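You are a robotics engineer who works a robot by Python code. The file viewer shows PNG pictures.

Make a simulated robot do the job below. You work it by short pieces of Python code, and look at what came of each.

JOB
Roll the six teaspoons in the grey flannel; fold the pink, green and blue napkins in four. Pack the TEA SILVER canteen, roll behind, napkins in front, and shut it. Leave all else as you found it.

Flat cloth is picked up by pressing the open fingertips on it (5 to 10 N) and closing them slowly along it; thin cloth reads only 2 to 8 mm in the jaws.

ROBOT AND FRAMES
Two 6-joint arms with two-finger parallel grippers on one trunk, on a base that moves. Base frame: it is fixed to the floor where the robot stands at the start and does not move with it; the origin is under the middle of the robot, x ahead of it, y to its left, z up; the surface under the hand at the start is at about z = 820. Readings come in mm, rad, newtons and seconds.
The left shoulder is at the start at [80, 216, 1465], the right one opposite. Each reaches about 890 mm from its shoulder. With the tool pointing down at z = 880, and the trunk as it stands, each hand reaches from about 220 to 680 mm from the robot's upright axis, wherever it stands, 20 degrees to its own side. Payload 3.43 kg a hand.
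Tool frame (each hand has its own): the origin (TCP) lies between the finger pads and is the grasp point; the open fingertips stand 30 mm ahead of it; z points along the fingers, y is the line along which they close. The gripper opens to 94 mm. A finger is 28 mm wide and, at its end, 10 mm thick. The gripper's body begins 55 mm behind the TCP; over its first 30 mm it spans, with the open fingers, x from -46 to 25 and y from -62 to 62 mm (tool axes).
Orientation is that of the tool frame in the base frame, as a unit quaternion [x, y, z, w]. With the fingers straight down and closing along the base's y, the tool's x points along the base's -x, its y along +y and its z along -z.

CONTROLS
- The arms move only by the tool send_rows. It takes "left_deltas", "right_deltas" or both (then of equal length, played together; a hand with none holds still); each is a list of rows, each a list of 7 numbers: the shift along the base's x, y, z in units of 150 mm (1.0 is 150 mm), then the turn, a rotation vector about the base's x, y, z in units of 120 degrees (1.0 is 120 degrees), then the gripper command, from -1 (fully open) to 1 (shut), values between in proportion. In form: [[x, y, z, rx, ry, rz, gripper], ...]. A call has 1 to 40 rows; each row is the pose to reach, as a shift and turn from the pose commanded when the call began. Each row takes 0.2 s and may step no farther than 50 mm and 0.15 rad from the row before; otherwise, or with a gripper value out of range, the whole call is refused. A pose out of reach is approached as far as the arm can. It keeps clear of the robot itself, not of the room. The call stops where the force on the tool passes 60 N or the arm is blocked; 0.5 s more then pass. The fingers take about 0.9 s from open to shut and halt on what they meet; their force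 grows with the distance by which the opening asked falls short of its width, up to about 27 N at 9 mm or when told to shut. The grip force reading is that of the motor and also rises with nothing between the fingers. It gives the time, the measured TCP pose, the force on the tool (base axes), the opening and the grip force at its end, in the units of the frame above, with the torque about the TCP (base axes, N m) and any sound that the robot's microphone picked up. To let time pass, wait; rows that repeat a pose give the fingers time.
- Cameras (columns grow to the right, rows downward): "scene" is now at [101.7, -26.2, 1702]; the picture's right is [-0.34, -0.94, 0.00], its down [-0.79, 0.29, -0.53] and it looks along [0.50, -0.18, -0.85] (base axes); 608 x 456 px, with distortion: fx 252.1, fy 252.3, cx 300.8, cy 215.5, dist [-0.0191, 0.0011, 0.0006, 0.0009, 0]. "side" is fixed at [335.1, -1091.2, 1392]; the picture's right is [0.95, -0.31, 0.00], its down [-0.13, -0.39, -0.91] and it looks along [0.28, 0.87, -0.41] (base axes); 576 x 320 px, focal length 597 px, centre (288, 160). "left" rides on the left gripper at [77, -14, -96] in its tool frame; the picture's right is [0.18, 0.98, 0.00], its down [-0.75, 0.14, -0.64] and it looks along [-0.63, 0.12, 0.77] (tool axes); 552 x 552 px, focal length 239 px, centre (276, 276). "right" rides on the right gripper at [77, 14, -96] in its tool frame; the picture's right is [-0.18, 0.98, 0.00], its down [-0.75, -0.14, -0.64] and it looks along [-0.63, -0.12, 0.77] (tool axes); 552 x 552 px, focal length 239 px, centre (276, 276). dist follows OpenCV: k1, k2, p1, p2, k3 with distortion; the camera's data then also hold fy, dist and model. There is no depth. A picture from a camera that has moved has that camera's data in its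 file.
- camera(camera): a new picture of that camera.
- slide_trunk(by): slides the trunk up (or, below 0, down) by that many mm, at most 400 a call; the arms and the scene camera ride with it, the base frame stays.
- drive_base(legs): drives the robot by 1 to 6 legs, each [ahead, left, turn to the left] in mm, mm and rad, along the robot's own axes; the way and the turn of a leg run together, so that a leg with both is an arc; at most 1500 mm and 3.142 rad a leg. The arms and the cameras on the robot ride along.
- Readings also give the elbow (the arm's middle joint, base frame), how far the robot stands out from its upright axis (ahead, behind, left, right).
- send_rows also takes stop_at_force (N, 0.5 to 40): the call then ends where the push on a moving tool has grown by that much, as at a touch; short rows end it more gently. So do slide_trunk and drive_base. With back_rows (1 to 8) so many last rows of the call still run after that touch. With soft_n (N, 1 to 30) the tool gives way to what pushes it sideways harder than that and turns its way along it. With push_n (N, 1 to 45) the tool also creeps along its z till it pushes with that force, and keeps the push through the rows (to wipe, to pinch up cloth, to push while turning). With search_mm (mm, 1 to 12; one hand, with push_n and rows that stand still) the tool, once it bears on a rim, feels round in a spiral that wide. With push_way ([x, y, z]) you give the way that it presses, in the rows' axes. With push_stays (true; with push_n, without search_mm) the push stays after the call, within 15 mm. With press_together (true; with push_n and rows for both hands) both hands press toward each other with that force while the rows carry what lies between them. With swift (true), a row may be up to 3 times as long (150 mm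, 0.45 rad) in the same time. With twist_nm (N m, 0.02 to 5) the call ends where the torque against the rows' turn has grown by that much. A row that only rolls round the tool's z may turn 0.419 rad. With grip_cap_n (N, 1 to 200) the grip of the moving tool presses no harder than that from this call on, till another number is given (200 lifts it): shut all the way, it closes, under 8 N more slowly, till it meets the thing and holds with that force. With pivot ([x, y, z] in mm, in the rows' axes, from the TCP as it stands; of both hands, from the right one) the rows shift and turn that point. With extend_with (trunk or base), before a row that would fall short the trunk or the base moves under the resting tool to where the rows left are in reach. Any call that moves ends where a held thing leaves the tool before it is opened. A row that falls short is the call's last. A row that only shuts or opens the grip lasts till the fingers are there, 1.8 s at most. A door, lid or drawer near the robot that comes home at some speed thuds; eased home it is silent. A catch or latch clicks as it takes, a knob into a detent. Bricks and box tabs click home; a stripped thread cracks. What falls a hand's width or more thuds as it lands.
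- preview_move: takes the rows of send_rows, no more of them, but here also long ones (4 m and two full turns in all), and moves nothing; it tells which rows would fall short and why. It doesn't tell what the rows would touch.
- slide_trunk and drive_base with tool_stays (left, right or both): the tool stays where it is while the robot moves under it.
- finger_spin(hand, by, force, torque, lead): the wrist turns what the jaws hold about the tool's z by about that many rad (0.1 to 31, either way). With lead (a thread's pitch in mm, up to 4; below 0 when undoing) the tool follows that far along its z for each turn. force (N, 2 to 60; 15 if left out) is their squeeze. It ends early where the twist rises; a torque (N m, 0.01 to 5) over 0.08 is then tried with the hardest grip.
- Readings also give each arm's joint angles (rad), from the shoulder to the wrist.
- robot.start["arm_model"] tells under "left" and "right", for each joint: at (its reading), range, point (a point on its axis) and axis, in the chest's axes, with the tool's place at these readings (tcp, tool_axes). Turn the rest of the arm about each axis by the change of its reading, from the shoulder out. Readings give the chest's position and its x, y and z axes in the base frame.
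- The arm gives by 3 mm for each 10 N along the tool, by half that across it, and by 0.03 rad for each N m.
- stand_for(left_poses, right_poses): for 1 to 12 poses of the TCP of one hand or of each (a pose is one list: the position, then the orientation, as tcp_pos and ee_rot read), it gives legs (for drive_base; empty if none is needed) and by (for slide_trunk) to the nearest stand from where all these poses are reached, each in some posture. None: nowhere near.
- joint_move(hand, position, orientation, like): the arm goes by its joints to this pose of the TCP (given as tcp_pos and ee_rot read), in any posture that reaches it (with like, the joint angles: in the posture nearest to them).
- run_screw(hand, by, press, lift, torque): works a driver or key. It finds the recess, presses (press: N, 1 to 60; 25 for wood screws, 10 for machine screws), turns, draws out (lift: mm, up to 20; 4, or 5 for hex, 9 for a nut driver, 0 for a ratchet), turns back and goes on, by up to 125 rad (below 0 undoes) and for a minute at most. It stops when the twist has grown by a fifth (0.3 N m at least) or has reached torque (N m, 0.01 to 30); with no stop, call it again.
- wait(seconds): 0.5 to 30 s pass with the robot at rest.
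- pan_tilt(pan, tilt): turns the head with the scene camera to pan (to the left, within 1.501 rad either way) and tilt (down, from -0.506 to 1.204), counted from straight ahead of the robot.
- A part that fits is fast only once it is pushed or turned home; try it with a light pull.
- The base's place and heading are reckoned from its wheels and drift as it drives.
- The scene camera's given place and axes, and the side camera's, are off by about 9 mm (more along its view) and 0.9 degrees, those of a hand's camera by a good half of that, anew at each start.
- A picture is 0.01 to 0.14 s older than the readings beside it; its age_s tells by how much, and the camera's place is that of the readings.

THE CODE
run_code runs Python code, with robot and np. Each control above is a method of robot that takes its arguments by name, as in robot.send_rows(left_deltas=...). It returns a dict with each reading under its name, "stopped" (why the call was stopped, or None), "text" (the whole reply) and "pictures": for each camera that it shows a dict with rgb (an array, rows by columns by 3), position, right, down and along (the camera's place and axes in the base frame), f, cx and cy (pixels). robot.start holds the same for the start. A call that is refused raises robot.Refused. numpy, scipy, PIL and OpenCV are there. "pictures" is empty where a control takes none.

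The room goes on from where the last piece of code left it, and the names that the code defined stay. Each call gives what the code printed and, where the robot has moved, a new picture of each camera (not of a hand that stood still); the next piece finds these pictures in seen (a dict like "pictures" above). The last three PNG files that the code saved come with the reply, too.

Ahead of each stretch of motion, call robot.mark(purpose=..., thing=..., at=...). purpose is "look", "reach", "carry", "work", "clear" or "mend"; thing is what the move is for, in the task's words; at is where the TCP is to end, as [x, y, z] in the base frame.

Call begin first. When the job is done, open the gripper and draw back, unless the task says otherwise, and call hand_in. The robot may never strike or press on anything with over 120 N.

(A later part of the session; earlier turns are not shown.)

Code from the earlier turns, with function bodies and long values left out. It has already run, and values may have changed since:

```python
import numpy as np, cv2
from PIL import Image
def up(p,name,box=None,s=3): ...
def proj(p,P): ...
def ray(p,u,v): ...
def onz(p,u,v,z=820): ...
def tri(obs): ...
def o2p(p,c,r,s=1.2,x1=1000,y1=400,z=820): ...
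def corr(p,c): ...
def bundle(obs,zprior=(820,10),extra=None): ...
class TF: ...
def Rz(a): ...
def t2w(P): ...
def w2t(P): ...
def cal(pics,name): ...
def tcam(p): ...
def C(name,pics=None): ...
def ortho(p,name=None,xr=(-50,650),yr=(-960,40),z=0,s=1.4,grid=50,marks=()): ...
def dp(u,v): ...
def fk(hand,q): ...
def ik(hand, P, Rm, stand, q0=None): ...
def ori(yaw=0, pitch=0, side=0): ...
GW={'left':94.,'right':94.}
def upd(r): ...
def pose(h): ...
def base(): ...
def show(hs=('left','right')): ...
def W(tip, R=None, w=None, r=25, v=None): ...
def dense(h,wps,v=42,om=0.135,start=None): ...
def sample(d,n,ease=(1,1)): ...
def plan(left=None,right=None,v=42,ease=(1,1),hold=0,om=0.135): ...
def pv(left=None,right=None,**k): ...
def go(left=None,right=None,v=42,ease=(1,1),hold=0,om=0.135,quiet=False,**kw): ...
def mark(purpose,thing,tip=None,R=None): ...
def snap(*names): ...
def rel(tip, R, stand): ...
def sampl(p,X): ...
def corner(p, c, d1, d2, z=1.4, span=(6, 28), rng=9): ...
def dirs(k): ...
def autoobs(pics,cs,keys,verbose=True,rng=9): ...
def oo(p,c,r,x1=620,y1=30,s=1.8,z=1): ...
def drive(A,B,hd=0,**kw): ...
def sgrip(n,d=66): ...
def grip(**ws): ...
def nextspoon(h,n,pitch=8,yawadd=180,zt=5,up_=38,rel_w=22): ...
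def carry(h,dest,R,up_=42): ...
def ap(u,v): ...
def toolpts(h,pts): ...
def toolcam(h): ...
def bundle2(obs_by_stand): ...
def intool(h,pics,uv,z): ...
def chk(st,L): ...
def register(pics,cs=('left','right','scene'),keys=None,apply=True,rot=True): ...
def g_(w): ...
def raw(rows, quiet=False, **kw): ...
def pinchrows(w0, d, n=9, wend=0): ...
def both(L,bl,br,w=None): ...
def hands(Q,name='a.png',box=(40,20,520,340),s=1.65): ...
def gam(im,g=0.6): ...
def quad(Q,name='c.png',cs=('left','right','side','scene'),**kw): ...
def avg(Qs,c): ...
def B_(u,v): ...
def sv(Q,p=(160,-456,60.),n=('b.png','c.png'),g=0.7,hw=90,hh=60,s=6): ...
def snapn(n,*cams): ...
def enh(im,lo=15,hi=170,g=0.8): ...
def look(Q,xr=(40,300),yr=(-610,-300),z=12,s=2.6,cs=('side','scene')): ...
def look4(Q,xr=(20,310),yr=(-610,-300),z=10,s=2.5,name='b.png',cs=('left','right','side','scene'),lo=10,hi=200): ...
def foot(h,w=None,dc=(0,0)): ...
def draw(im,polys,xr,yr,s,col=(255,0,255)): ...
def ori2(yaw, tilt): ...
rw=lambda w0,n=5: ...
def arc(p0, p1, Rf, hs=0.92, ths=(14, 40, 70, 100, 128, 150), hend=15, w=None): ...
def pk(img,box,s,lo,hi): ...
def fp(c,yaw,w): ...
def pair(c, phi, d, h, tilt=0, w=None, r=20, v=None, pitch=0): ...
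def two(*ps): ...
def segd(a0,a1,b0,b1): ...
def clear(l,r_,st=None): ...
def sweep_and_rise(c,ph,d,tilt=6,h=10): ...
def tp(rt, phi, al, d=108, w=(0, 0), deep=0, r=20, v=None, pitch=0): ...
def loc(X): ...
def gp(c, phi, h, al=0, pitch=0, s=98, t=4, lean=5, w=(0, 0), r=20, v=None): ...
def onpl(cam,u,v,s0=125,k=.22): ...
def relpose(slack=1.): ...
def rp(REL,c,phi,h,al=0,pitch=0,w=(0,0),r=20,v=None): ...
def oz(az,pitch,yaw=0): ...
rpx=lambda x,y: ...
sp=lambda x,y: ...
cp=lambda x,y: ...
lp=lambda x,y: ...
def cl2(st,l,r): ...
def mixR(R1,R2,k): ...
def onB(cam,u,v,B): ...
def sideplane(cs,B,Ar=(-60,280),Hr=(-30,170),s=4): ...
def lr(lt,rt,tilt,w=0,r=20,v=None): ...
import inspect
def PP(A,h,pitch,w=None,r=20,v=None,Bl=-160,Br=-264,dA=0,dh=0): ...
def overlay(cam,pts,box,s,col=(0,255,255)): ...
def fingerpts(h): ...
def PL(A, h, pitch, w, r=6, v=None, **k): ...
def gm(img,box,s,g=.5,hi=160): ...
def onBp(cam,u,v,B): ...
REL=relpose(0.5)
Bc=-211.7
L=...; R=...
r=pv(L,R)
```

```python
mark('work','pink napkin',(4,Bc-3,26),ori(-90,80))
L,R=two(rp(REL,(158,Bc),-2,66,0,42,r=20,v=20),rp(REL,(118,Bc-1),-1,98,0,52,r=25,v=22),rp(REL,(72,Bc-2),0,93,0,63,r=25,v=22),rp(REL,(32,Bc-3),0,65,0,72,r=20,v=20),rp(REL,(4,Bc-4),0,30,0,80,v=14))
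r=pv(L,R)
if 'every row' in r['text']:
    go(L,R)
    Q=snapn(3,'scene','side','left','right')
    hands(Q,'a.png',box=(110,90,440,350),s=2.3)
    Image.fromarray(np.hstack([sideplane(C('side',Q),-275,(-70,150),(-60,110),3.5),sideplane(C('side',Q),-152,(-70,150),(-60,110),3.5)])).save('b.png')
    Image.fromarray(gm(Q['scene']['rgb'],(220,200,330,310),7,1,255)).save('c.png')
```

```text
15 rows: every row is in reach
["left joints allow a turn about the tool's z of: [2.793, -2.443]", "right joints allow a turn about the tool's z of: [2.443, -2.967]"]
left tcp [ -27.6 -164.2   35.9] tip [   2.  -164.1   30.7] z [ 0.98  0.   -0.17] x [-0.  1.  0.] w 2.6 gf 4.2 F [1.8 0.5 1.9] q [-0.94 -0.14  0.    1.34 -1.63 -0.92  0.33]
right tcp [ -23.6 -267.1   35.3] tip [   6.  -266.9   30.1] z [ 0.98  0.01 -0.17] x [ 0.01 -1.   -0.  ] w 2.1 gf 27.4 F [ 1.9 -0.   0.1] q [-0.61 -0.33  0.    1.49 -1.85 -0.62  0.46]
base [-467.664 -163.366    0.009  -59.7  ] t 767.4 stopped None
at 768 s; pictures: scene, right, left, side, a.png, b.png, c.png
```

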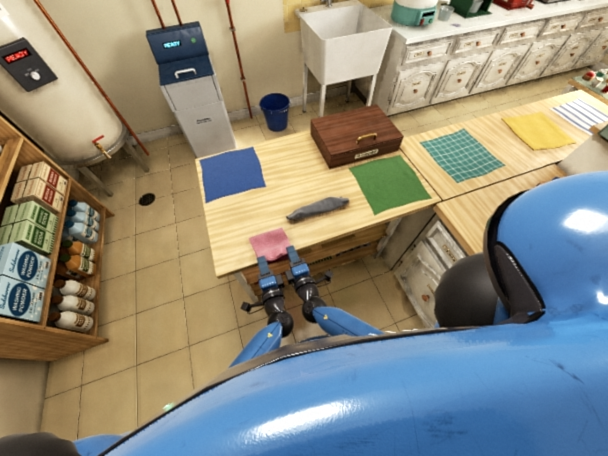

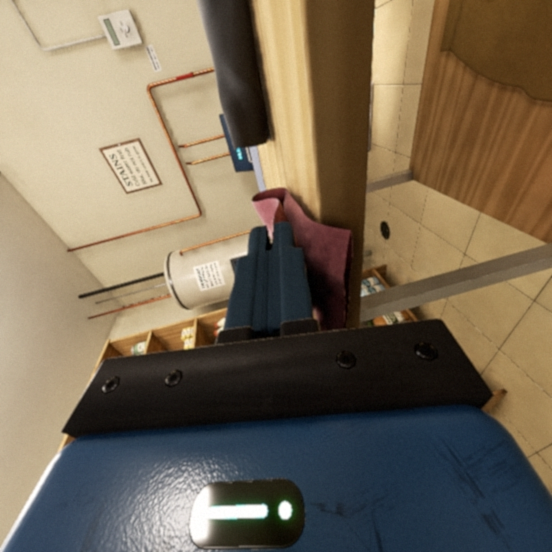

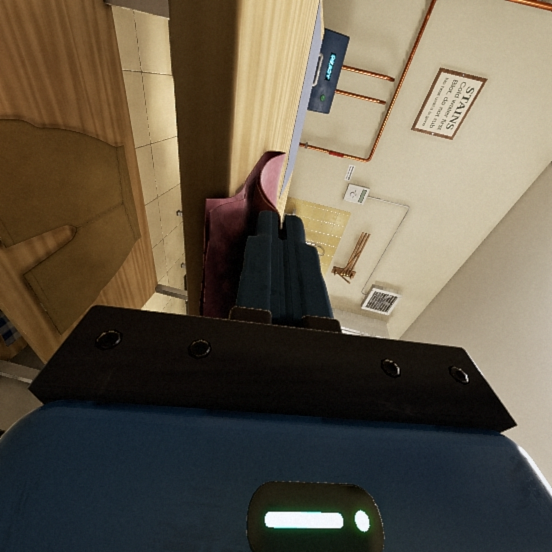

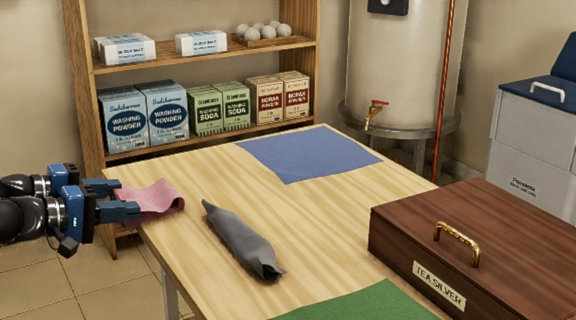

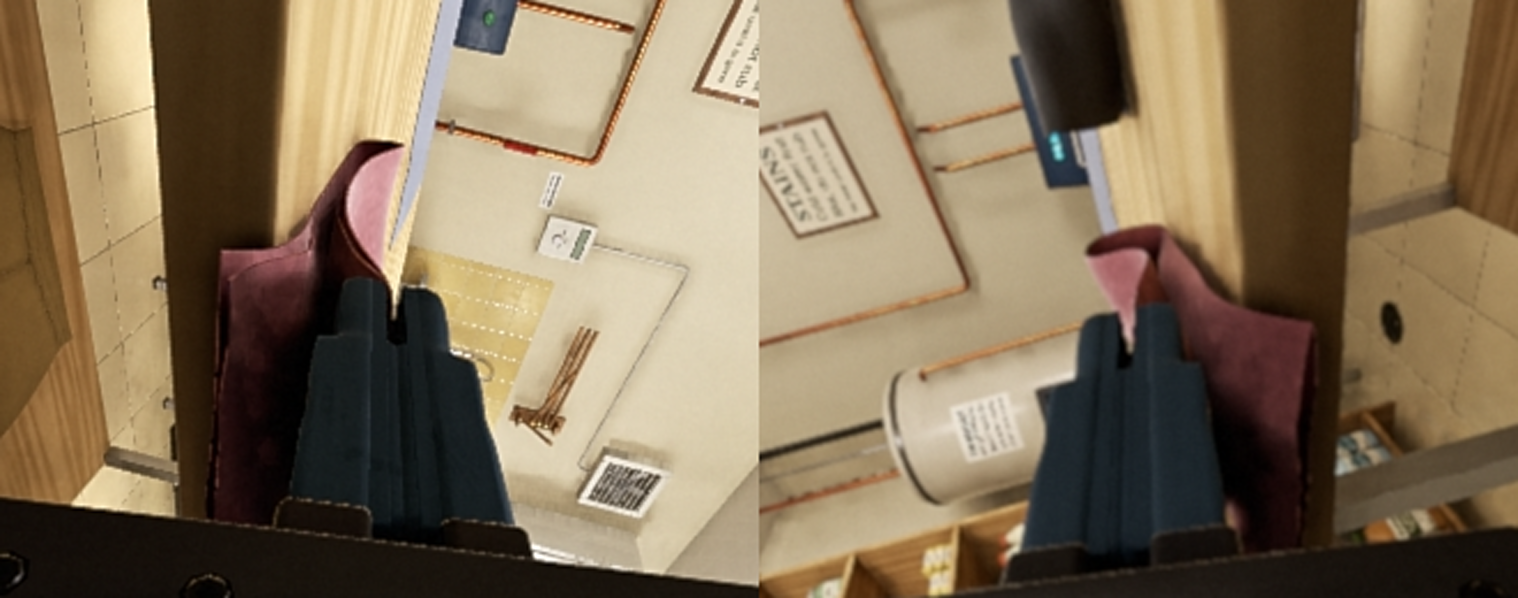

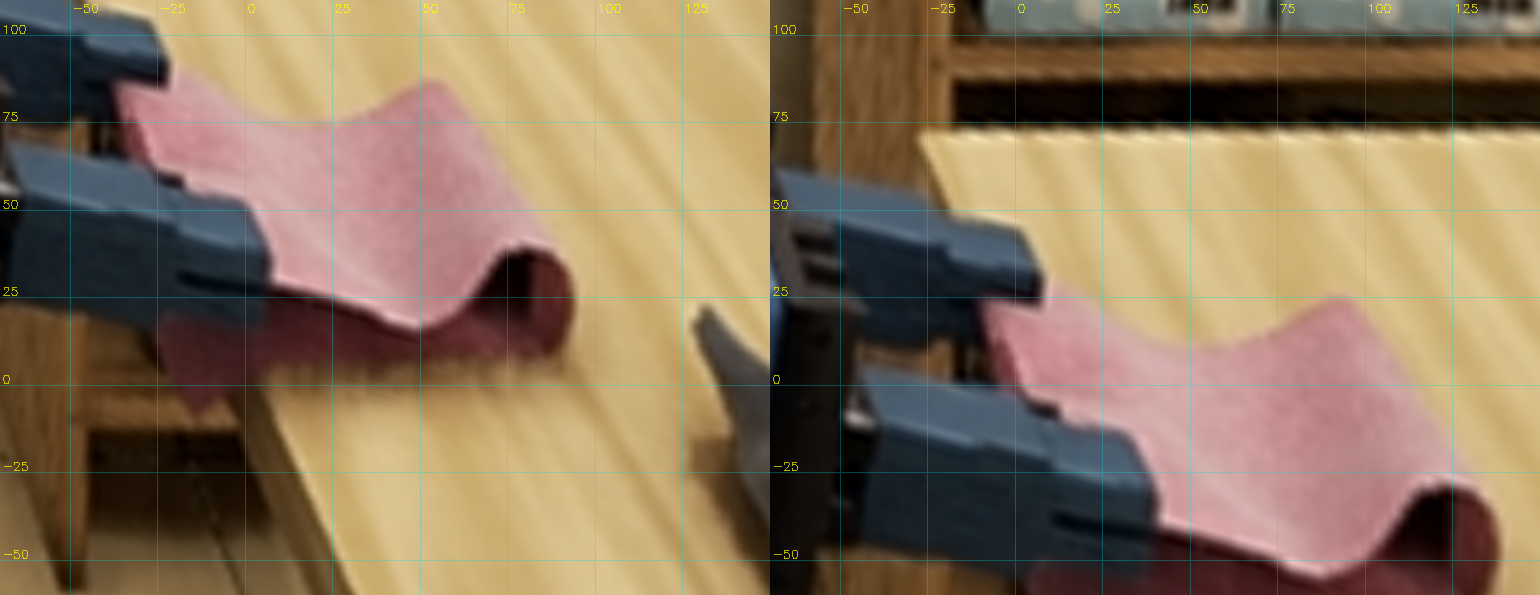

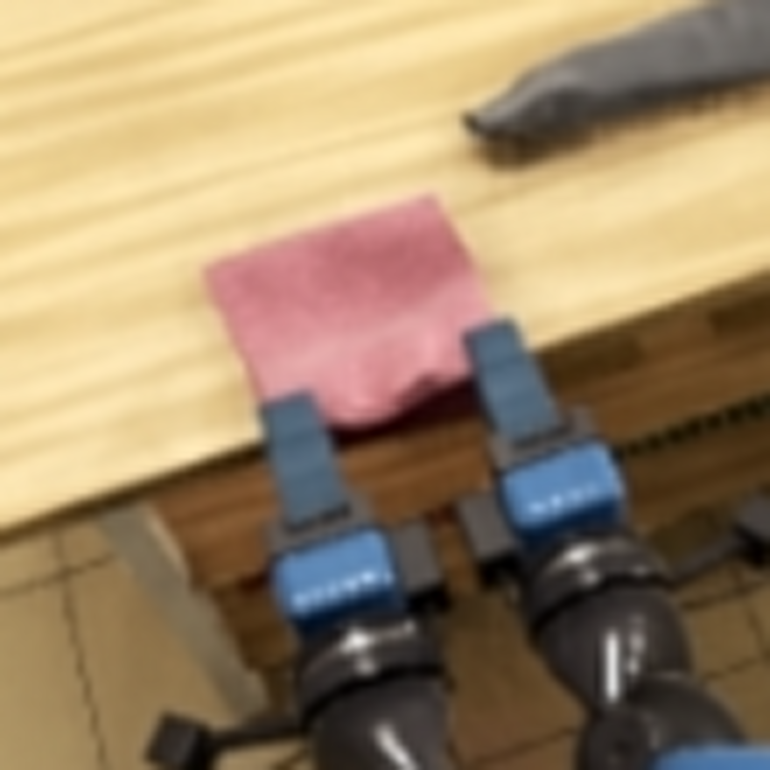

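```python
mark('clear','pink napkin',(-30,Bc-4,58),ori(-90,45))
L,R=two(rp(REL,(3,Bc-4),0,23,0,48,r=0,v=10))
go(L,R,ease=(1,1),quiet=True)
L,R=two(rp(REL,(2,Bc-4),0,23,0,48,w=(20,20),r=0,v=3))
go(L,R,hold=2,quiet=True)
L,R=two(rp(REL,(-14,Bc-4),0,36,0,46,w=(22,22),r=8,v=12),rp(REL,(-32,Bc-4),0,62,0,42,w=(30,30),v=25))
go(L,R)
Q=snapn(3,'scene','side','left','right')
hands(Q,'a.png',box=(90,70,460,350),s=2.1)
Image.fromarray(np.hstack([sideplane(C('side',Q),-275,(-70,150),(-60,110),3.5),sideplane(C('side',Q),-152,(-70,150),(-60,110),3.5)])).save('b.png')
Image.fromarray(gm(Q['scene']['rgb'],(220,200,330,310),7,1,255)).save('c.png')
```

```text
["left joints allow a turn about the tool's z of: [2.269, -2.443]", "right joints allow a turn about the tool's z of: [2.618, -2.094]"]
['left_mean force: [-0.52, -0.7, 1.42]', 'right_mean force: [1.0, 0.81, -0.14]', "left joints allow a turn about the tool's z of: [2.269, -2.443]", "right joints allow a turn about the tool's z of: [2.618, -2.094]"]
["left joints allow a turn about the tool's z of: [2.269, -2.443]", "right joints allow a turn about the tool's z of: [2.618, -1.92]"]
left tcp [ -54.3 -163.8   86.1] tip [ -34.2 -163.7   63.8] z [ 0.67  0.   -0.74] x [0. 1. 0.] w 28.3 gf 0.0 F [ 0.7 -1.4  0.3] q [-0.83 -0.18  0.    1.92 -0.55 -1.24 -0.7 ]
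right tcp [ -50.5 -267.7   82.4] tip [ -30.4 -268.    60.2] z [ 0.67 -0.01 -0.74] x [-0.01 -1.    0.01] w 30.2 gf 0.0 F [ 0.3 -1.2 -1.2] q [-0.52 -0.35  0.    2.05 -0.41 -1.07 -0.96]
base [-467.664 -163.366    0.009  -59.8  ] t 771.7 stopped None
at 772 s; pictures: scene, right, left, side, a.png, b.png, c.png
```

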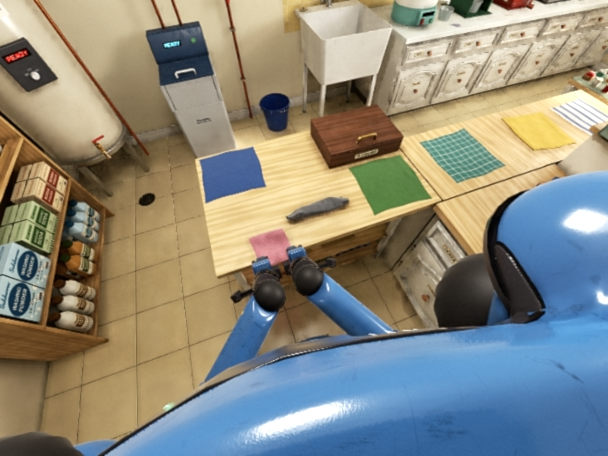

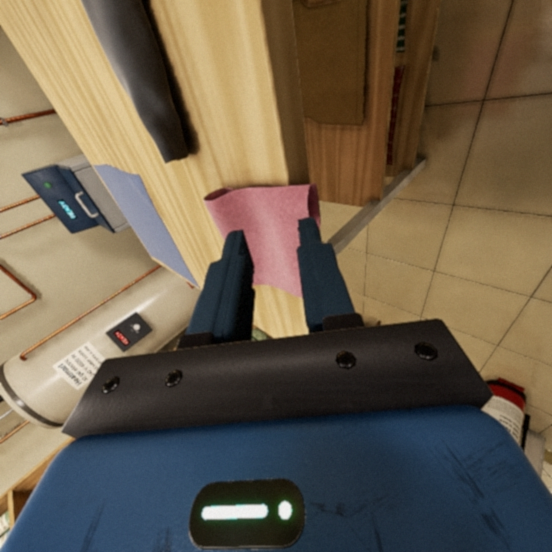

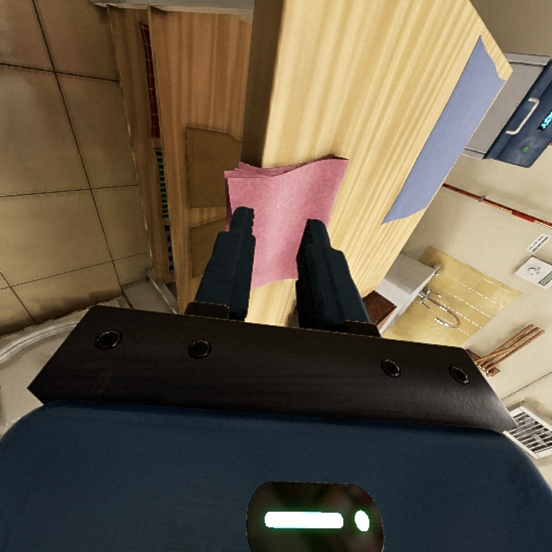

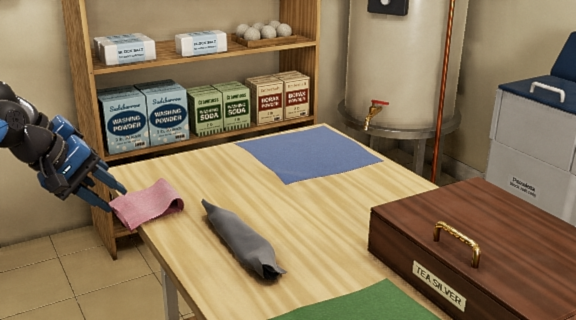

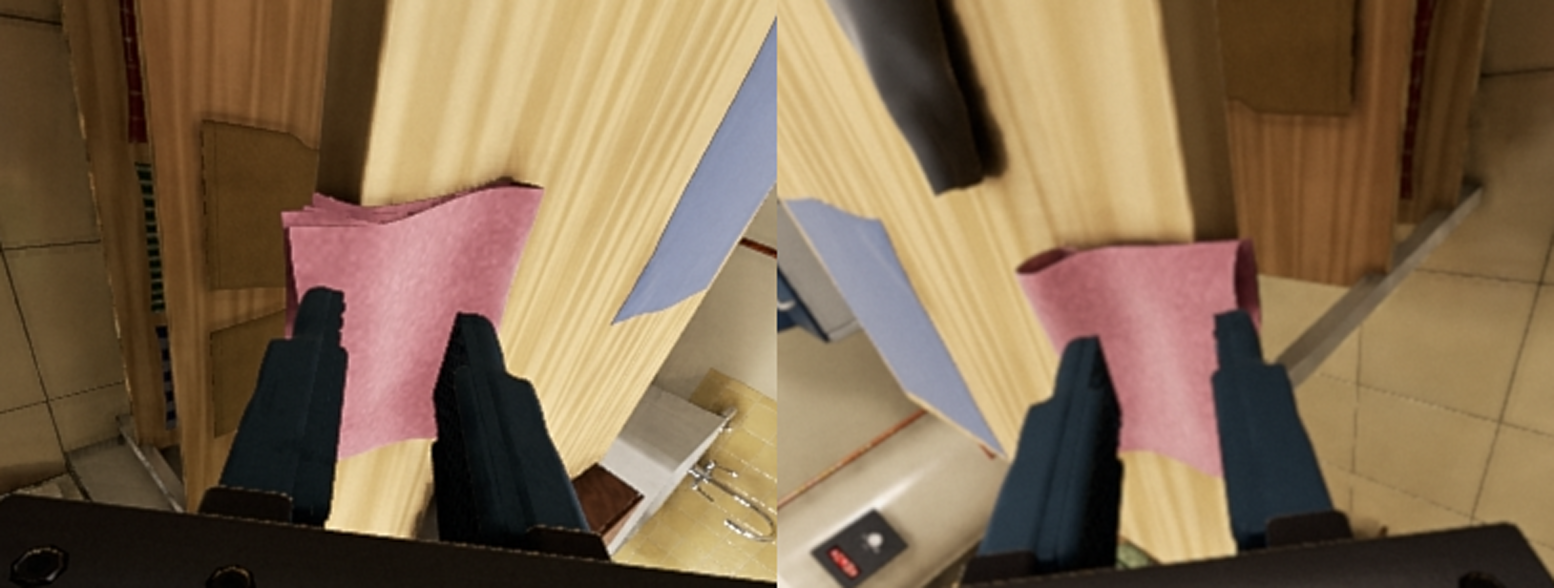

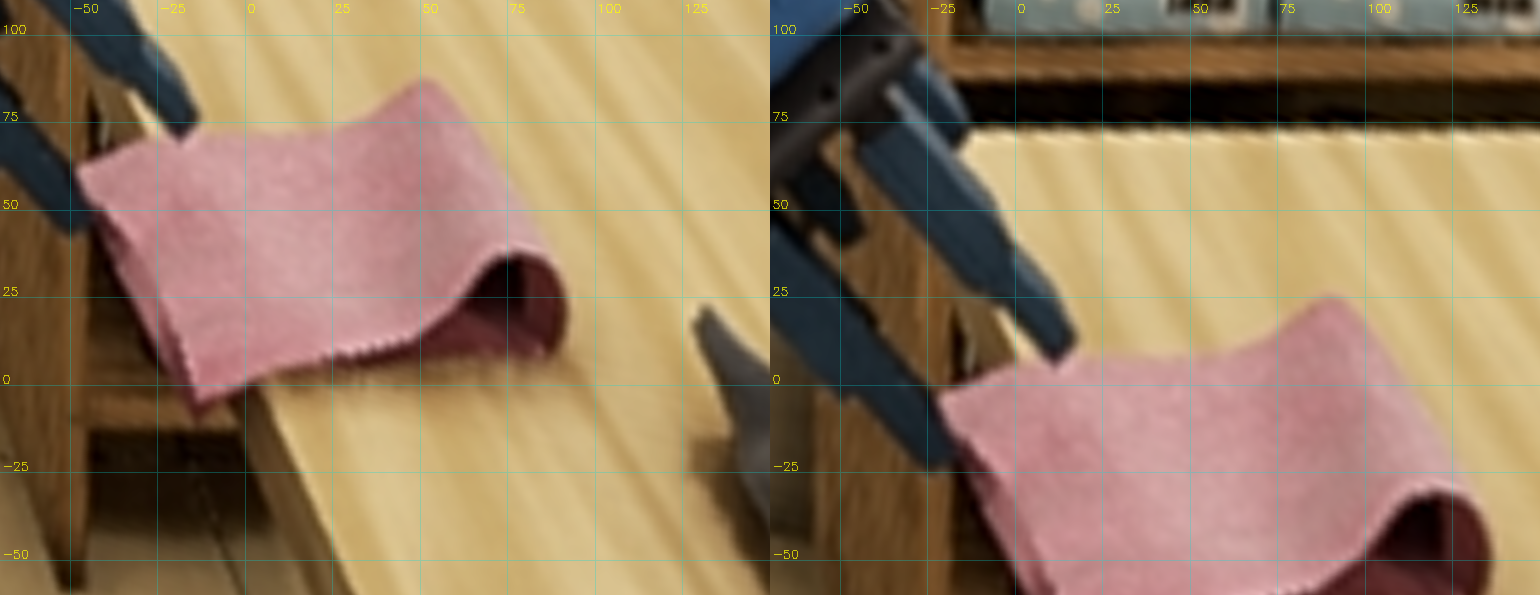

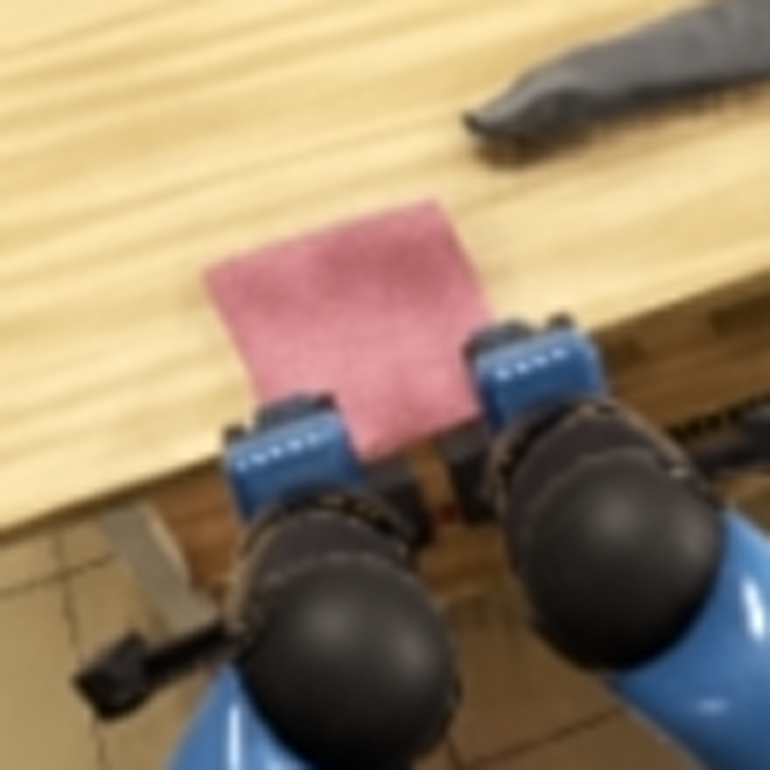

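```python
Q=snapn(4,'scene','side')
look4(Q,(290,630),(-310,30),2,2.3,'b.png',cs=('side','scene'),lo=10,hi=240)
for st in [(-205,-141,0,-60),(-205,-141,0,-100),(-205,-141,0,-140),(-220,-141,0,-140),(-220,-141,0,-180),(-235,-141,0,-200)]:
    print(st,[ (p,cl2(st,*pair((458,-141),0,226,-2,pitch=p))) for p in(0,6)])
for st in [(-310,-160,0,36),(-340,-160,0,-60),(-380,-160,0,-60),(-340,-160,0,0),(-380,-180,0,-100),(-420,-180,0,-100)]:
    print(st)
    for B,h,t in[(-128,150,0),(-128,108,0),(-20,10,-17),(18,13,-6),(20,48,0)]:
        print('   ',B,h,cl2(st,*pair((105,B),-90,226,h,tilt=t)))
```

```text
(-205, -141, 0, -60) [(0, '226 L3[ 0.22 -1.14 -1.4 ] R3[ 0.22 -1.14 -1.4 ]'), (6, '226 L0[ 0.65 -1.26 -1.38] R0[ 0.65 -1.26 -1.38]')]
(-205, -141, 0, -100) [(0, '226 L0[ 0.64 -1.43 -1.4 ] R0[ 0.64 -1.43 -1.4 ]'), (6, '226 L0[ 0.87 -1.43 -1.39] R0[ 0.87 -1.43 -1.39]')]
(-205, -141, 0, -140) [(0, '226 L0[ 0.84 -1.59 -1.4 ] R0[ 0.84 -1.59 -1.4 ]'), (6, '226 L0[ 1.02 -1.57 -1.39] R0[ 1.02 -1.57 -1.39]')]
(-220, -141, 0, -140) [(0, '226 L0[ 0.7  -1.52 -1.4 ] R0[ 0.69 -1.52 -1.4 ]'), (6, '226 L0[ 0.91 -1.52 -1.39] R0[ 0.91 -1.52 -1.39]')]
(-220, -141, 0, -180) [(0, '226 L0[ 0.86 -1.67 -1.4 ] R0[ 0.86 -1.67 -1.4 ]'), (6, '226 L0[ 1.04 -1.64 -1.4 ] R0[ 1.04 -1.64 -1.4 ]')]
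(-235, -141, 0, -200) [(0, '226 L0[ 0.79 -1.66 -1.4 ] R0[ 0.79 -1.66 -1.41]'), (6, '226 L0[ 0.99 -1.65 -1.4 ] R0[ 0.99 -1.65 -1.4 ]')]
(-310, -160, 0, 36)
    -128 150 109 L0[ 2.07 -1.9   0.69] R0[ 1.28 -1.73 -2.64]
    -128 108 111 L0[ 1.95 -1.77  0.69] R0[ 1.14 -1.6  -2.64]
    -20 10 182 L0[ 1.73 -1.4  -0.02] R57[ 0.22 -1.07 -2.3 ]
    18 13 180 L0[ 1.78 -1.43  0.04] R51[ 0.22 -0.96 -2.35]
    20 48 175 L0[ 1.9  -1.55  0.16] R26[ 0.22 -1.01 -2.42]
(-340, -160, 0, -60)
    -128 150 104 L35[ 2.27 -2.01  0.63] R0[ 1.37 -1.95 -2.66]
    -128 108 104 L13[ 2.15 -2.01  0.63] R0[ 1.28 -1.84 -2.66]
    -20 10 170 L0[ 2.   -1.7   0.07] R32[ 0.22 -1.27 -2.35]
    18 13 168 L0[ 2.04 -1.75  0.07] R26[ 0.22 -1.17 -2.4 ]
    20 48 163 L0[ 2.14 -1.87  0.14] R4[ 0.22 -1.22 -2.45]
(-380, -160, 0, -60)
    -128 150 97 L35[ 2.17 -2.01  0.56] R0[ 1.17 -1.86 -2.7 ]
    -128 108 98 L12[ 2.05 -2.01  0.56] R0[ 1.07 -1.75 -2.7 ]
    -20 10 164 L0[ 1.91 -1.72  0.07] R52[ 0.22 -1.21 -2.4 ]
    18 13 161 L0[ 1.94 -1.76  0.07] R46[ 0.22 -1.11 -2.44]
    20 48 156 L0[ 2.04 -1.89  0.12] R25[ 0.22 -1.16 -2.49]
(-340, -160, 0, 0)
    -128 150 104 L3[ 2.1  -2.01  0.63] R0[ 1.24 -1.78 -2.66]
    -128 108 104 L0[ 1.99 -1.89  0.63] R0[ 1.11 -1.66 -2.66]
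    -20 10 175 L0[ 1.81 -1.52  0.01] R55[ 0.22 -1.12 -2.34]
    18 13 173 L0[ 1.85 -1.56  0.05] R49[ 0.22 -1.02 -2.39]
    20 48 168 L0[ 1.96 -1.68  0.14] R26[ 0.22 -1.07 -2.45]
(-380, -180, 0, -100)
    -128 150 104 L56[ 2.3  -2.01  0.51] R0[ 1.19 -1.94 -2.66]
    -128 108 104 L34[ 2.19 -2.01  0.51] R0[ 1.11 -1.83 -2.66]
    -20 10 163 L0[ 2.02 -1.86  0.04] R47[ 0.22 -1.29 -2.39]
    18 13 161 L0[ 2.05 -1.9   0.01] R42[ 0.22 -1.19 -2.42]
    20 48 155 L2[ 2.15 -2.01  0.05] R22[ 0.22 -1.23 -2.47]
(-420, -180, 0, -100)
    -128 150 98 L54[ 2.18 -2.01  0.46] R0[ 0.95 -1.83 -2.69]
    -128 108 98 L32[ 2.08 -2.01  0.46] R0[ 0.84 -1.71 -2.69]
    -20 10 157 L0[ 1.91 -1.86  0.05] R67[ 0.22 -1.22 -2.43]
    18 13 154 L0[ 1.95 -1.9   0.01] R63[ 0.22 -1.13 -2.46]
    20 48 148 L1[ 2.03 -2.01  0.05] R43[ 0.22 -1.17 -2.5 ]
at 772 s; pictures: b.png
```

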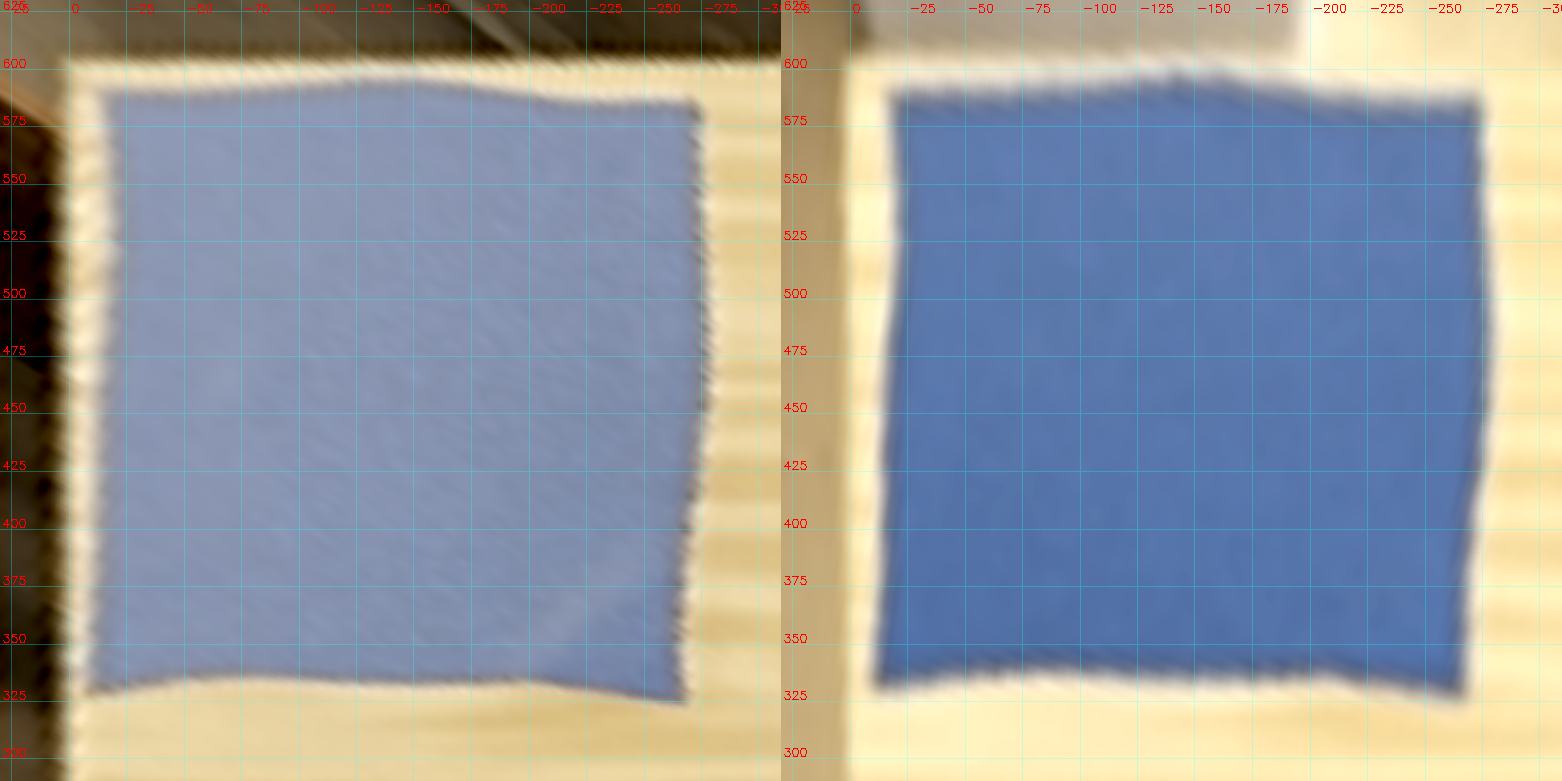

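```python
for phi,sg,sts in[(-90,-1,[(-300,-90,0,20),(-300,-60,0,20),(-310,-70,0,0),(-290,-110,0,0)]),(90,1,[(-310,10,0,36),(-320,10,0,0),(-340,0,0,-20),(-360,0,0,-60),(-320,-30,0,0)])]:
  for st in sts:
    print(phi,st)
    for B,h,t in[(-125,140,0),(-125,108,0),(-20,10,17),(18,13,6),(20,48,0)]:
        print('   ',B,h,cl2(st,*pair((105,B),phi,226,h,tilt=t*sg)))
```

```text
-90 (-300, -90, 0, 20)
    -125 140 86 L0[ 1.98 -1.92  0.87] R0[ 1.47 -1.81 -2.75]
    -125 108 86 L0[ 1.89 -1.82  0.87] R0[ 1.38 -1.72 -2.75]
    -20 10 177 L0[ 1.79 -1.36  0.3 ] R18[ 0.22 -1.17 -2.36]
    18 13 175 L0[ 1.83 -1.45  0.36] R11[ 0.22 -1.07 -2.43]
    20 48 149 L0[ 1.93 -1.61  0.46] R0[ 0.68 -1.33 -2.5 ]
-90 (-300, -60, 0, 20)
    -125 140 74 L0[ 1.91 -1.92  0.92] R0[ 1.51 -1.83 -2.81]
    -125 108 74 L0[ 1.82 -1.82  0.92] R0[ 1.43 -1.73 -2.81]
    -20 10 175 L0[ 1.76 -1.33  0.42] R7[ 0.22 -1.18 -2.39]
    18 13 170 L0[ 1.8  -1.45  0.48] R0[ 0.29 -1.13 -2.47]
    20 48 137 L0[ 1.9  -1.62  0.57] R0[ 0.84 -1.39 -2.55]
-90 (-310, -70, 0, 0)
    -125 140 76 L0[ 1.96 -1.98  0.88] R0[ 1.51 -1.87 -2.8 ]
    -125 108 76 L0[ 1.88 -1.88  0.88] R0[ 1.43 -1.77 -2.8 ]
    -20 10 172 L0[ 1.83 -1.41  0.38] R6[ 0.22 -1.22 -2.4 ]
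    18 13 165 L0[ 1.86 -1.52  0.43] R0[ 0.33 -1.19 -2.47]
    20 48 136 L0[ 1.96 -1.68  0.51] R0[ 0.84 -1.43 -2.54]
-90 (-290, -110, 0, 0)
    -125 140 96 L0[ 2.09 -1.99  0.85] R0[ 1.52 -1.87 -2.7 ]
    -125 108 96 L0[ 2.01 -1.89  0.85] R0[ 1.44 -1.78 -2.7 ]
    -20 10 179 L0[ 1.89 -1.42  0.24] R12[ 0.22 -1.22 -2.33]
    18 13 177 L0[ 1.93 -1.51  0.3 ] R5[ 0.22 -1.13 -2.39]
    20 48 150 L0[ 2.03 -1.65  0.4 ] R0[ 0.77 -1.4  -2.46]
90 (-310, 10, 0, 36)
    -125 140 141 L0[ 0.89 -1.56 -2.48] R0[ 2.17 -1.85  0.35]
    -125 108 147 L0[ 0.74 -1.43 -2.48] R0[ 2.07 -1.74  0.35]
    -20 10 122 L0[ 0.79 -1.15 -2.88] R0[ 1.45 -1.65  0.86]
    18 13 117 L0[ 0.86 -1.26 -2.78] R0[ 1.51 -1.55  0.84]
    20 48 108 L0[ 1.   -1.43 -2.71] R0[ 1.69 -1.59  0.79]
90 (-320, 10, 0, 0)
    -125 140 137 L0[ 0.97 -1.65 -2.49] R0[ 2.24 -1.97  0.33]
    -125 108 140 L0[ 0.85 -1.54 -2.49] R0[ 2.16 -1.87  0.33]
    -20 10 103 L0[ 0.95 -1.28 -2.84] R0[ 1.57 -1.76  0.81]
    18 13 100 L0[ 0.99 -1.39 -2.78] R0[ 1.62 -1.66  0.81]
    20 48 98 L0[ 1.1  -1.54 -2.72] R0[ 1.79 -1.7   0.77]
90 (-340, 0, 0, -20)
    -125 140 131 L0[ 0.96 -1.68 -2.52] R7[ 2.25 -2.01  0.34]
    -125 108 133 L0[ 0.84 -1.58 -2.52] R0[ 2.16 -1.94  0.34]
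    -20 10 93 L0[ 0.95 -1.33 -2.86] R0[ 1.57 -1.81  0.78]
    18 13 90 L0[ 1.   -1.43 -2.81] R0[ 1.63 -1.71  0.79]
    20 48 89 L0[ 1.1  -1.58 -2.75] R0[ 1.79 -1.76  0.75]
90 (-360, 0, 0, -60)
    -125 140 128 L0[ 0.95 -1.75 -2.54] R29[ 2.31 -2.01  0.32]
    -125 108 128 L0[ 0.85 -1.65 -2.54] R12[ 2.22 -2.01  0.32]
    -20 10 80 L0[ 1.01 -1.43 -2.84] R0[ 1.66 -1.92  0.71]
    18 13 79 L0[ 1.05 -1.53 -2.81] R0[ 1.71 -1.83  0.74]
    20 48 83 L0[ 1.13 -1.66 -2.77] R0[ 1.85 -1.88  0.71]
90 (-320, -30, 0, 0)
    -125 140 127 L0[ 1.12 -1.72 -2.55] R0[ 2.2  -1.98  0.48]
    -125 108 127 L0[ 1.02 -1.62 -2.55] R0[ 2.12 -1.87  0.48]
    -20 10 88 L0[ 1.02 -1.33 -2.91] R0[ 1.47 -1.76  0.89]
    18 13 84 L0[ 1.07 -1.42 -2.85] R0[ 1.53 -1.65  0.89]
    20 48 81 L0[ 1.18 -1.57 -2.79] R0[ 1.7  -1.69  0.85]
at 772 s; pictures: none, as the robot has not moved
```

```python
b=base();tgt=(-215,-135)
dA,dB=tgt[0]-b[0],tgt[1]-b[1]
mark('reach','blue napkin',(458,-146,3),ori(-90,0))
l,r_=pair((458-dA,-146-dB),1,230,128,w=48)
L=[W((10,-150,105),ori(-90,30),40,r=30),l];R=[W((10,-272,105),ori(90,30),40,r=30),r_]
r=pv(L,R)
if 'every row' in r['text']:
    go(L,R,quiet=True)
    drive(tgt[0],tgt[1],0)
    Q=snapn(3,'scene','side','left','right')
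    up(Q['side'],'b.png',(0,0,400,320),3)
```

```text
9 rows: every row is in reach
["left joints allow a turn about the tool's z of: [1.571, -4.363]", "right joints allow a turn about the tool's z of: [4.363, -1.571]"]
[]
left tcp [463.9 -38.9 156.3] tip [463.8 -38.9 126.3] z [-0. -0. -1.] x [ 0.02  1.   -0.  ] w 47.3 gf 0.2 F [-1.4 -1.   0.3] q [-0.18  0.8   0.    0.89  0.   -1.7  -1.4 ]
right tcp [ 456.8 -268.8  157.6] tip [ 456.8 -268.6  127.6] z [ 0.    0.01 -1.  ] x [-0.03 -1.   -0.01] w 48.1 gf 0.0 F [ 1.  -1.2 -1.1] q [-0.15  0.76  0.    0.97  0.   -1.73 -1.4 ]
base [-215.013 -141.047   -0.005  -59.8  ] t 778.0 stopped None
at 778 s; pictures: scene, right, left, side, b.png
```

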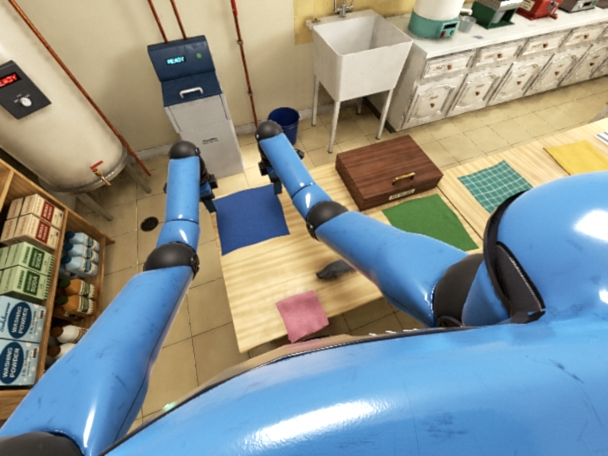

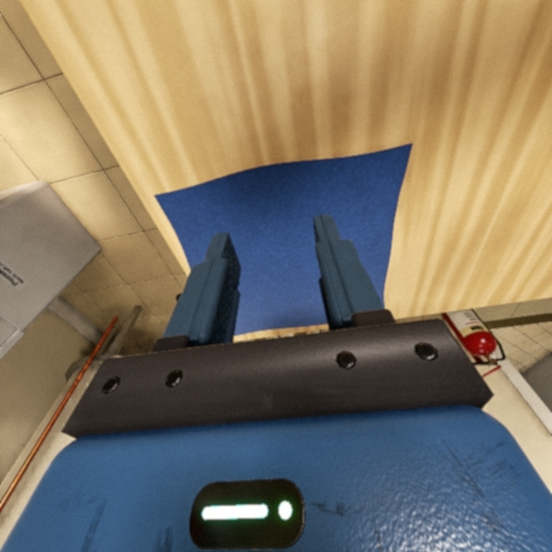

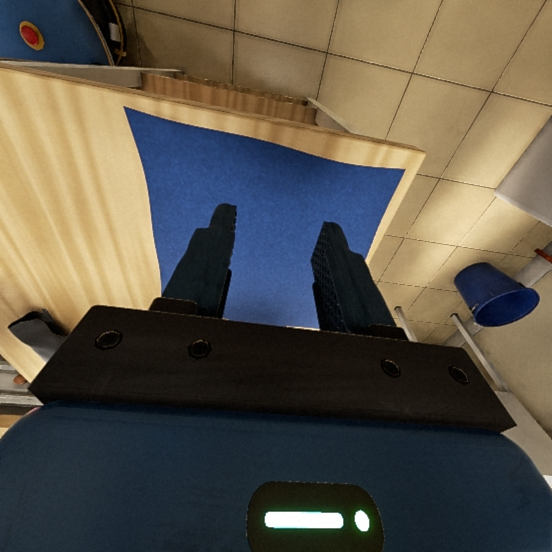

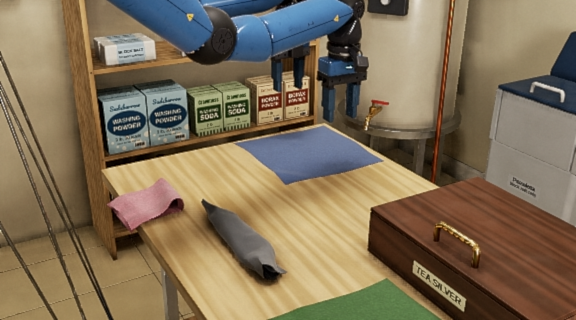

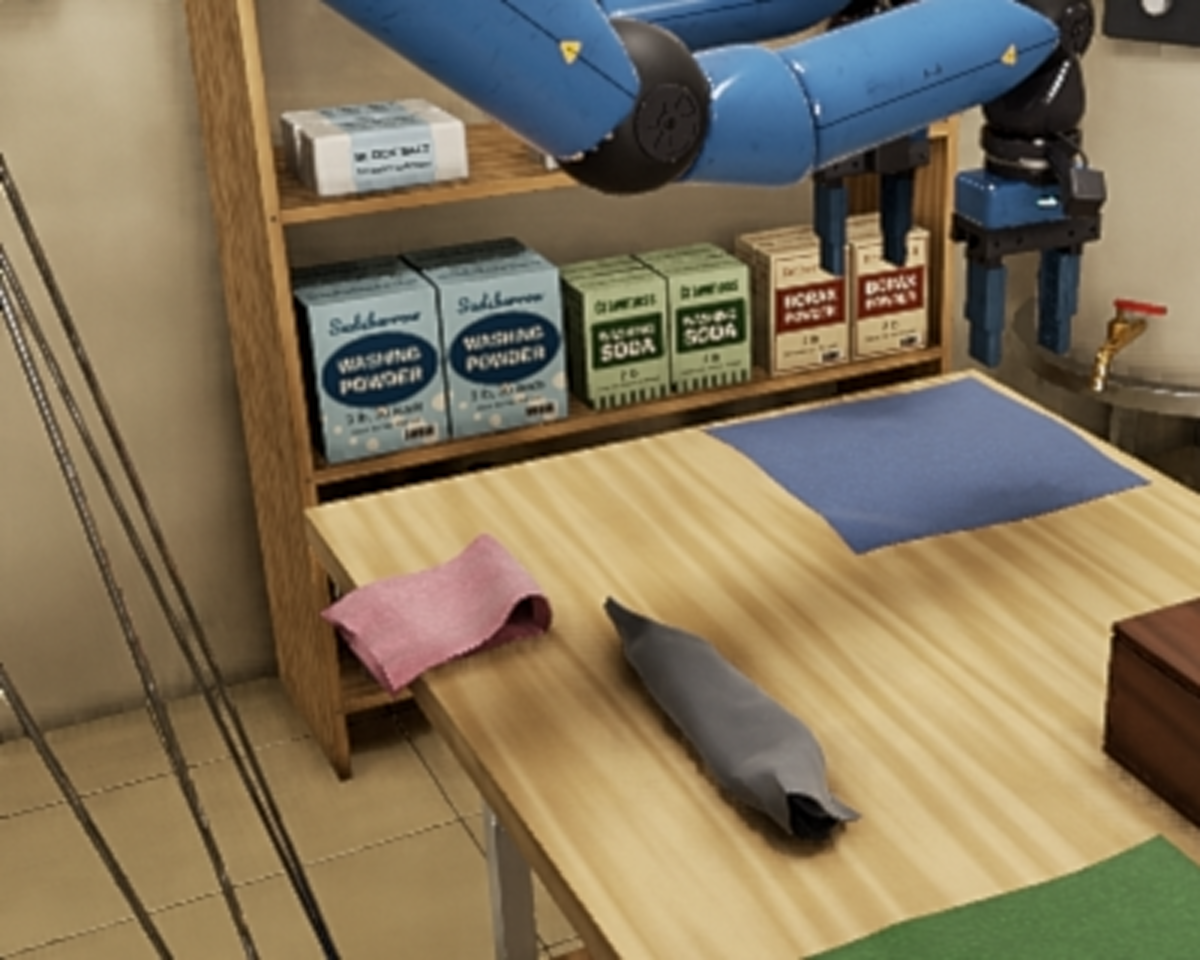

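```python
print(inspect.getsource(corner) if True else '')
cl=C('left',Q);cr=C('right',Q)
for nm,cam,uv in[('FL',cl,(123.5,106.5)),('BL',cl,(405.5,169.5)),('Lmid',cl,(270,143)),('FR',cr,(412.5,143.5)),('BR',cr,(155,195.5)),('Rmid',cr,(280,162))]:
    print(nm,onz(cam,*uv,2).round(1))
a=ortho(cl,None,(300,620),(-130,20),2,3,25);b_=ortho(cr,None,(300,620),(-310,-160),2,3,25)
Image.fromarray(np.hstack([a,b_])).save('a.png')
```

```text
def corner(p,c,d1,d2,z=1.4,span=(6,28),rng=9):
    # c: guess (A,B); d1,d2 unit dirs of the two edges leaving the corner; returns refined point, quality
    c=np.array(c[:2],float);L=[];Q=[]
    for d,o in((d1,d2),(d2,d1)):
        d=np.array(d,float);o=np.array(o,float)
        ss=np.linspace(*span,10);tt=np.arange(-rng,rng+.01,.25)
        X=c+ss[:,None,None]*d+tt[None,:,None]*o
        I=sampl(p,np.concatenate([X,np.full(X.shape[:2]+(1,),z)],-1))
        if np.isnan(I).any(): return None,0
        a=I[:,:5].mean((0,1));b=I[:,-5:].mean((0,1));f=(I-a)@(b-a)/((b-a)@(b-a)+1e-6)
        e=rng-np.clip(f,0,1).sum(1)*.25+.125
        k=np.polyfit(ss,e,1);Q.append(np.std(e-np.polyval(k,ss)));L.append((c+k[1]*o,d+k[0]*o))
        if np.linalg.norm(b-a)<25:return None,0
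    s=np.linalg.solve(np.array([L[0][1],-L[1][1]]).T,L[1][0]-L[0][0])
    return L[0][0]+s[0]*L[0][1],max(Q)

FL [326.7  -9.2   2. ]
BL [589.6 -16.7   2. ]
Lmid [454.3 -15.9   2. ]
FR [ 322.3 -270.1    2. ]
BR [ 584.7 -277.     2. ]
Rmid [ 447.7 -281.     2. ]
at 778 s; pictures: a.png
```

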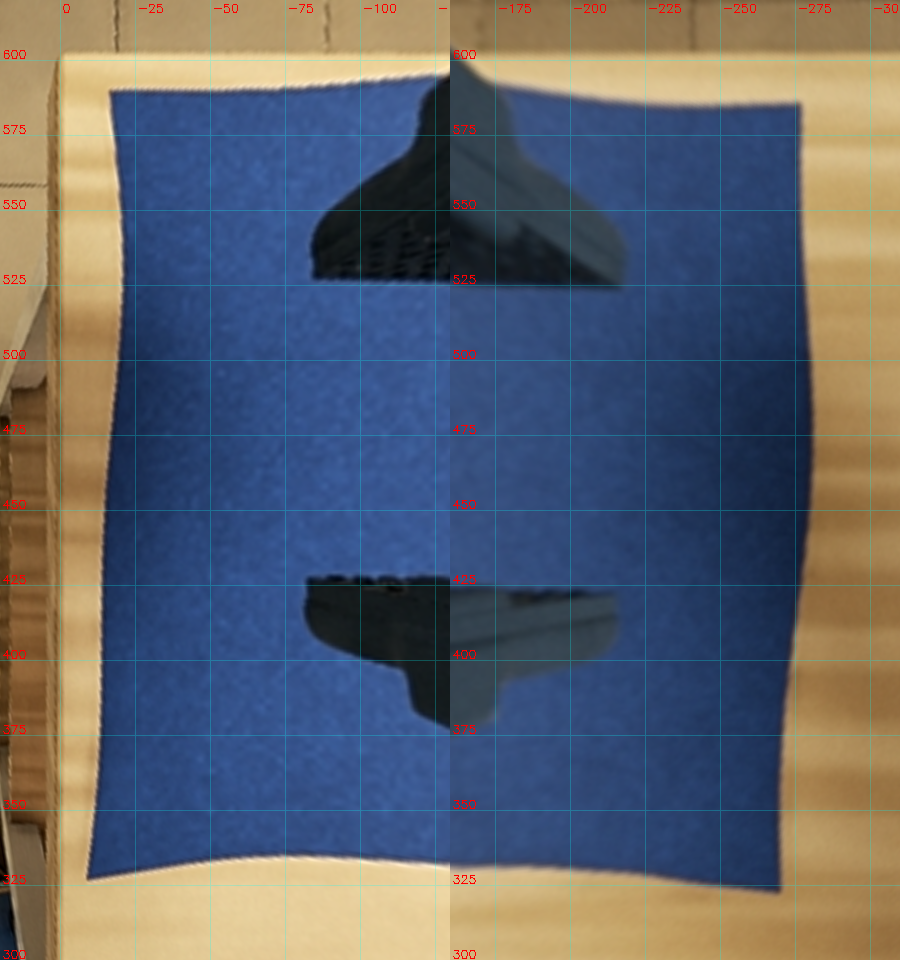

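```python
upd(robot.slide_trunk(by=-75));show()
l=W([458.6,-33,2.8],ori(-91),48);r_=W([454.5,-264,2.8],ori(89),48)
L=[W([458.6,-33,20],ori(-91),48,r=6),dict(l,v=11)];R=[W([454.5,-264,20],ori(89),48,r=6),dict(r_,v=11)]
r=pv(L,R,v=20)
if 'every row' in r['text']:
    go(L,R,v=20)
    mark('work','fold the blue napkin in half',(458.6,-33,2),ori(-91))
    raw({'left':rw(GW['left']),'right':rw(GW['right'])},push_n=8)
    Q=snapn(3,'left','right','side','scene');hands(Q,'a.png',(90,100,470,330),2.1)
    up(gam(Q['side']['rgb'],.8),'b.png',(200,70,420,220),5)
```

```text
left tcp [462.6 -38.9  83. ] tip [462.5 -38.9  53. ] z [-0. -0. -1.] x [ 0.02  1.   -0.  ] w 47.3 gf 0.0 F [ 0.7 -0.7 -0.1] q [-0.18  0.8   0.    0.89  0.   -1.7  -1.4 ]
right tcp [ 455.3 -269.1   84.3] tip [ 455.3 -269.    54.3] z [ 0.  0. -1.] x [-0.03 -1.   -0.  ] w 48.1 gf 0.1 F [ 1.4 -0.7  0.8] q [-0.15  0.76  0.    0.98  0.   -1.73 -1.4 ]
base [-215.306 -140.983   -0.005 -134.7  ] t 779.5 stopped None
5 rows: every row is in reach
["left joints allow a turn about the tool's z of: [1.571, -4.363]", "right joints allow a turn about the tool's z of: [4.363, -1.571]"]
left tcp [458.6 -33.3  32.2] tip [458.5 -33.4   2.2] z [-0. -0. -1.] x [ 0.02  1.   -0.  ] w 47.3 gf 0.0 F [-1.3 -1.3  0.4] q [-0.18  0.8   0.    0.74  0.   -1.54 -1.4 ]
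right tcp [ 454.2 -263.8   32.7] tip [ 454.3 -263.6    2.7] z [ 0.    0.01 -1.  ] x [-0.02 -1.   -0.01] w 48.1 gf 0.1 F [0.6 0.6 1.5] q [-0.16  0.77  0.    0.8   0.   -1.57 -1.4 ]
base [-215.306 -140.983   -0.005 -134.7  ] t 780.9 stopped None
['left_mean force: [-1.05, -0.59, 7.63]', 'right_mean force: [-0.13, 0.09, 7.69]']
left tcp [458.5 -33.9  31.7] tip [458.6 -34.    1.7] z [ 0. -0. -1.] x [ 0.01  1.   -0.  ] w 2.3 gf 11.3 F [ 0.1 -0.5  7.3] q [-0.18  0.8   0.    0.72  0.   -1.53 -1.4 ]
right tcp [ 454.  -263.5   32.5] tip [ 454.1 -263.5    2.5] z [ 0. -0. -1.] x [-0.02 -1.    0.  ] w 2.3 gf 6.3 F [0.  0.1 8.6] q [-0.16  0.78  0.    0.78 -0.   -1.56 -1.4 ]
base [-215.306 -140.983   -0.005 -134.7  ] t 788.3 stopped None
at 788 s; pictures: scene, right, left, side, a.png, b.png
```

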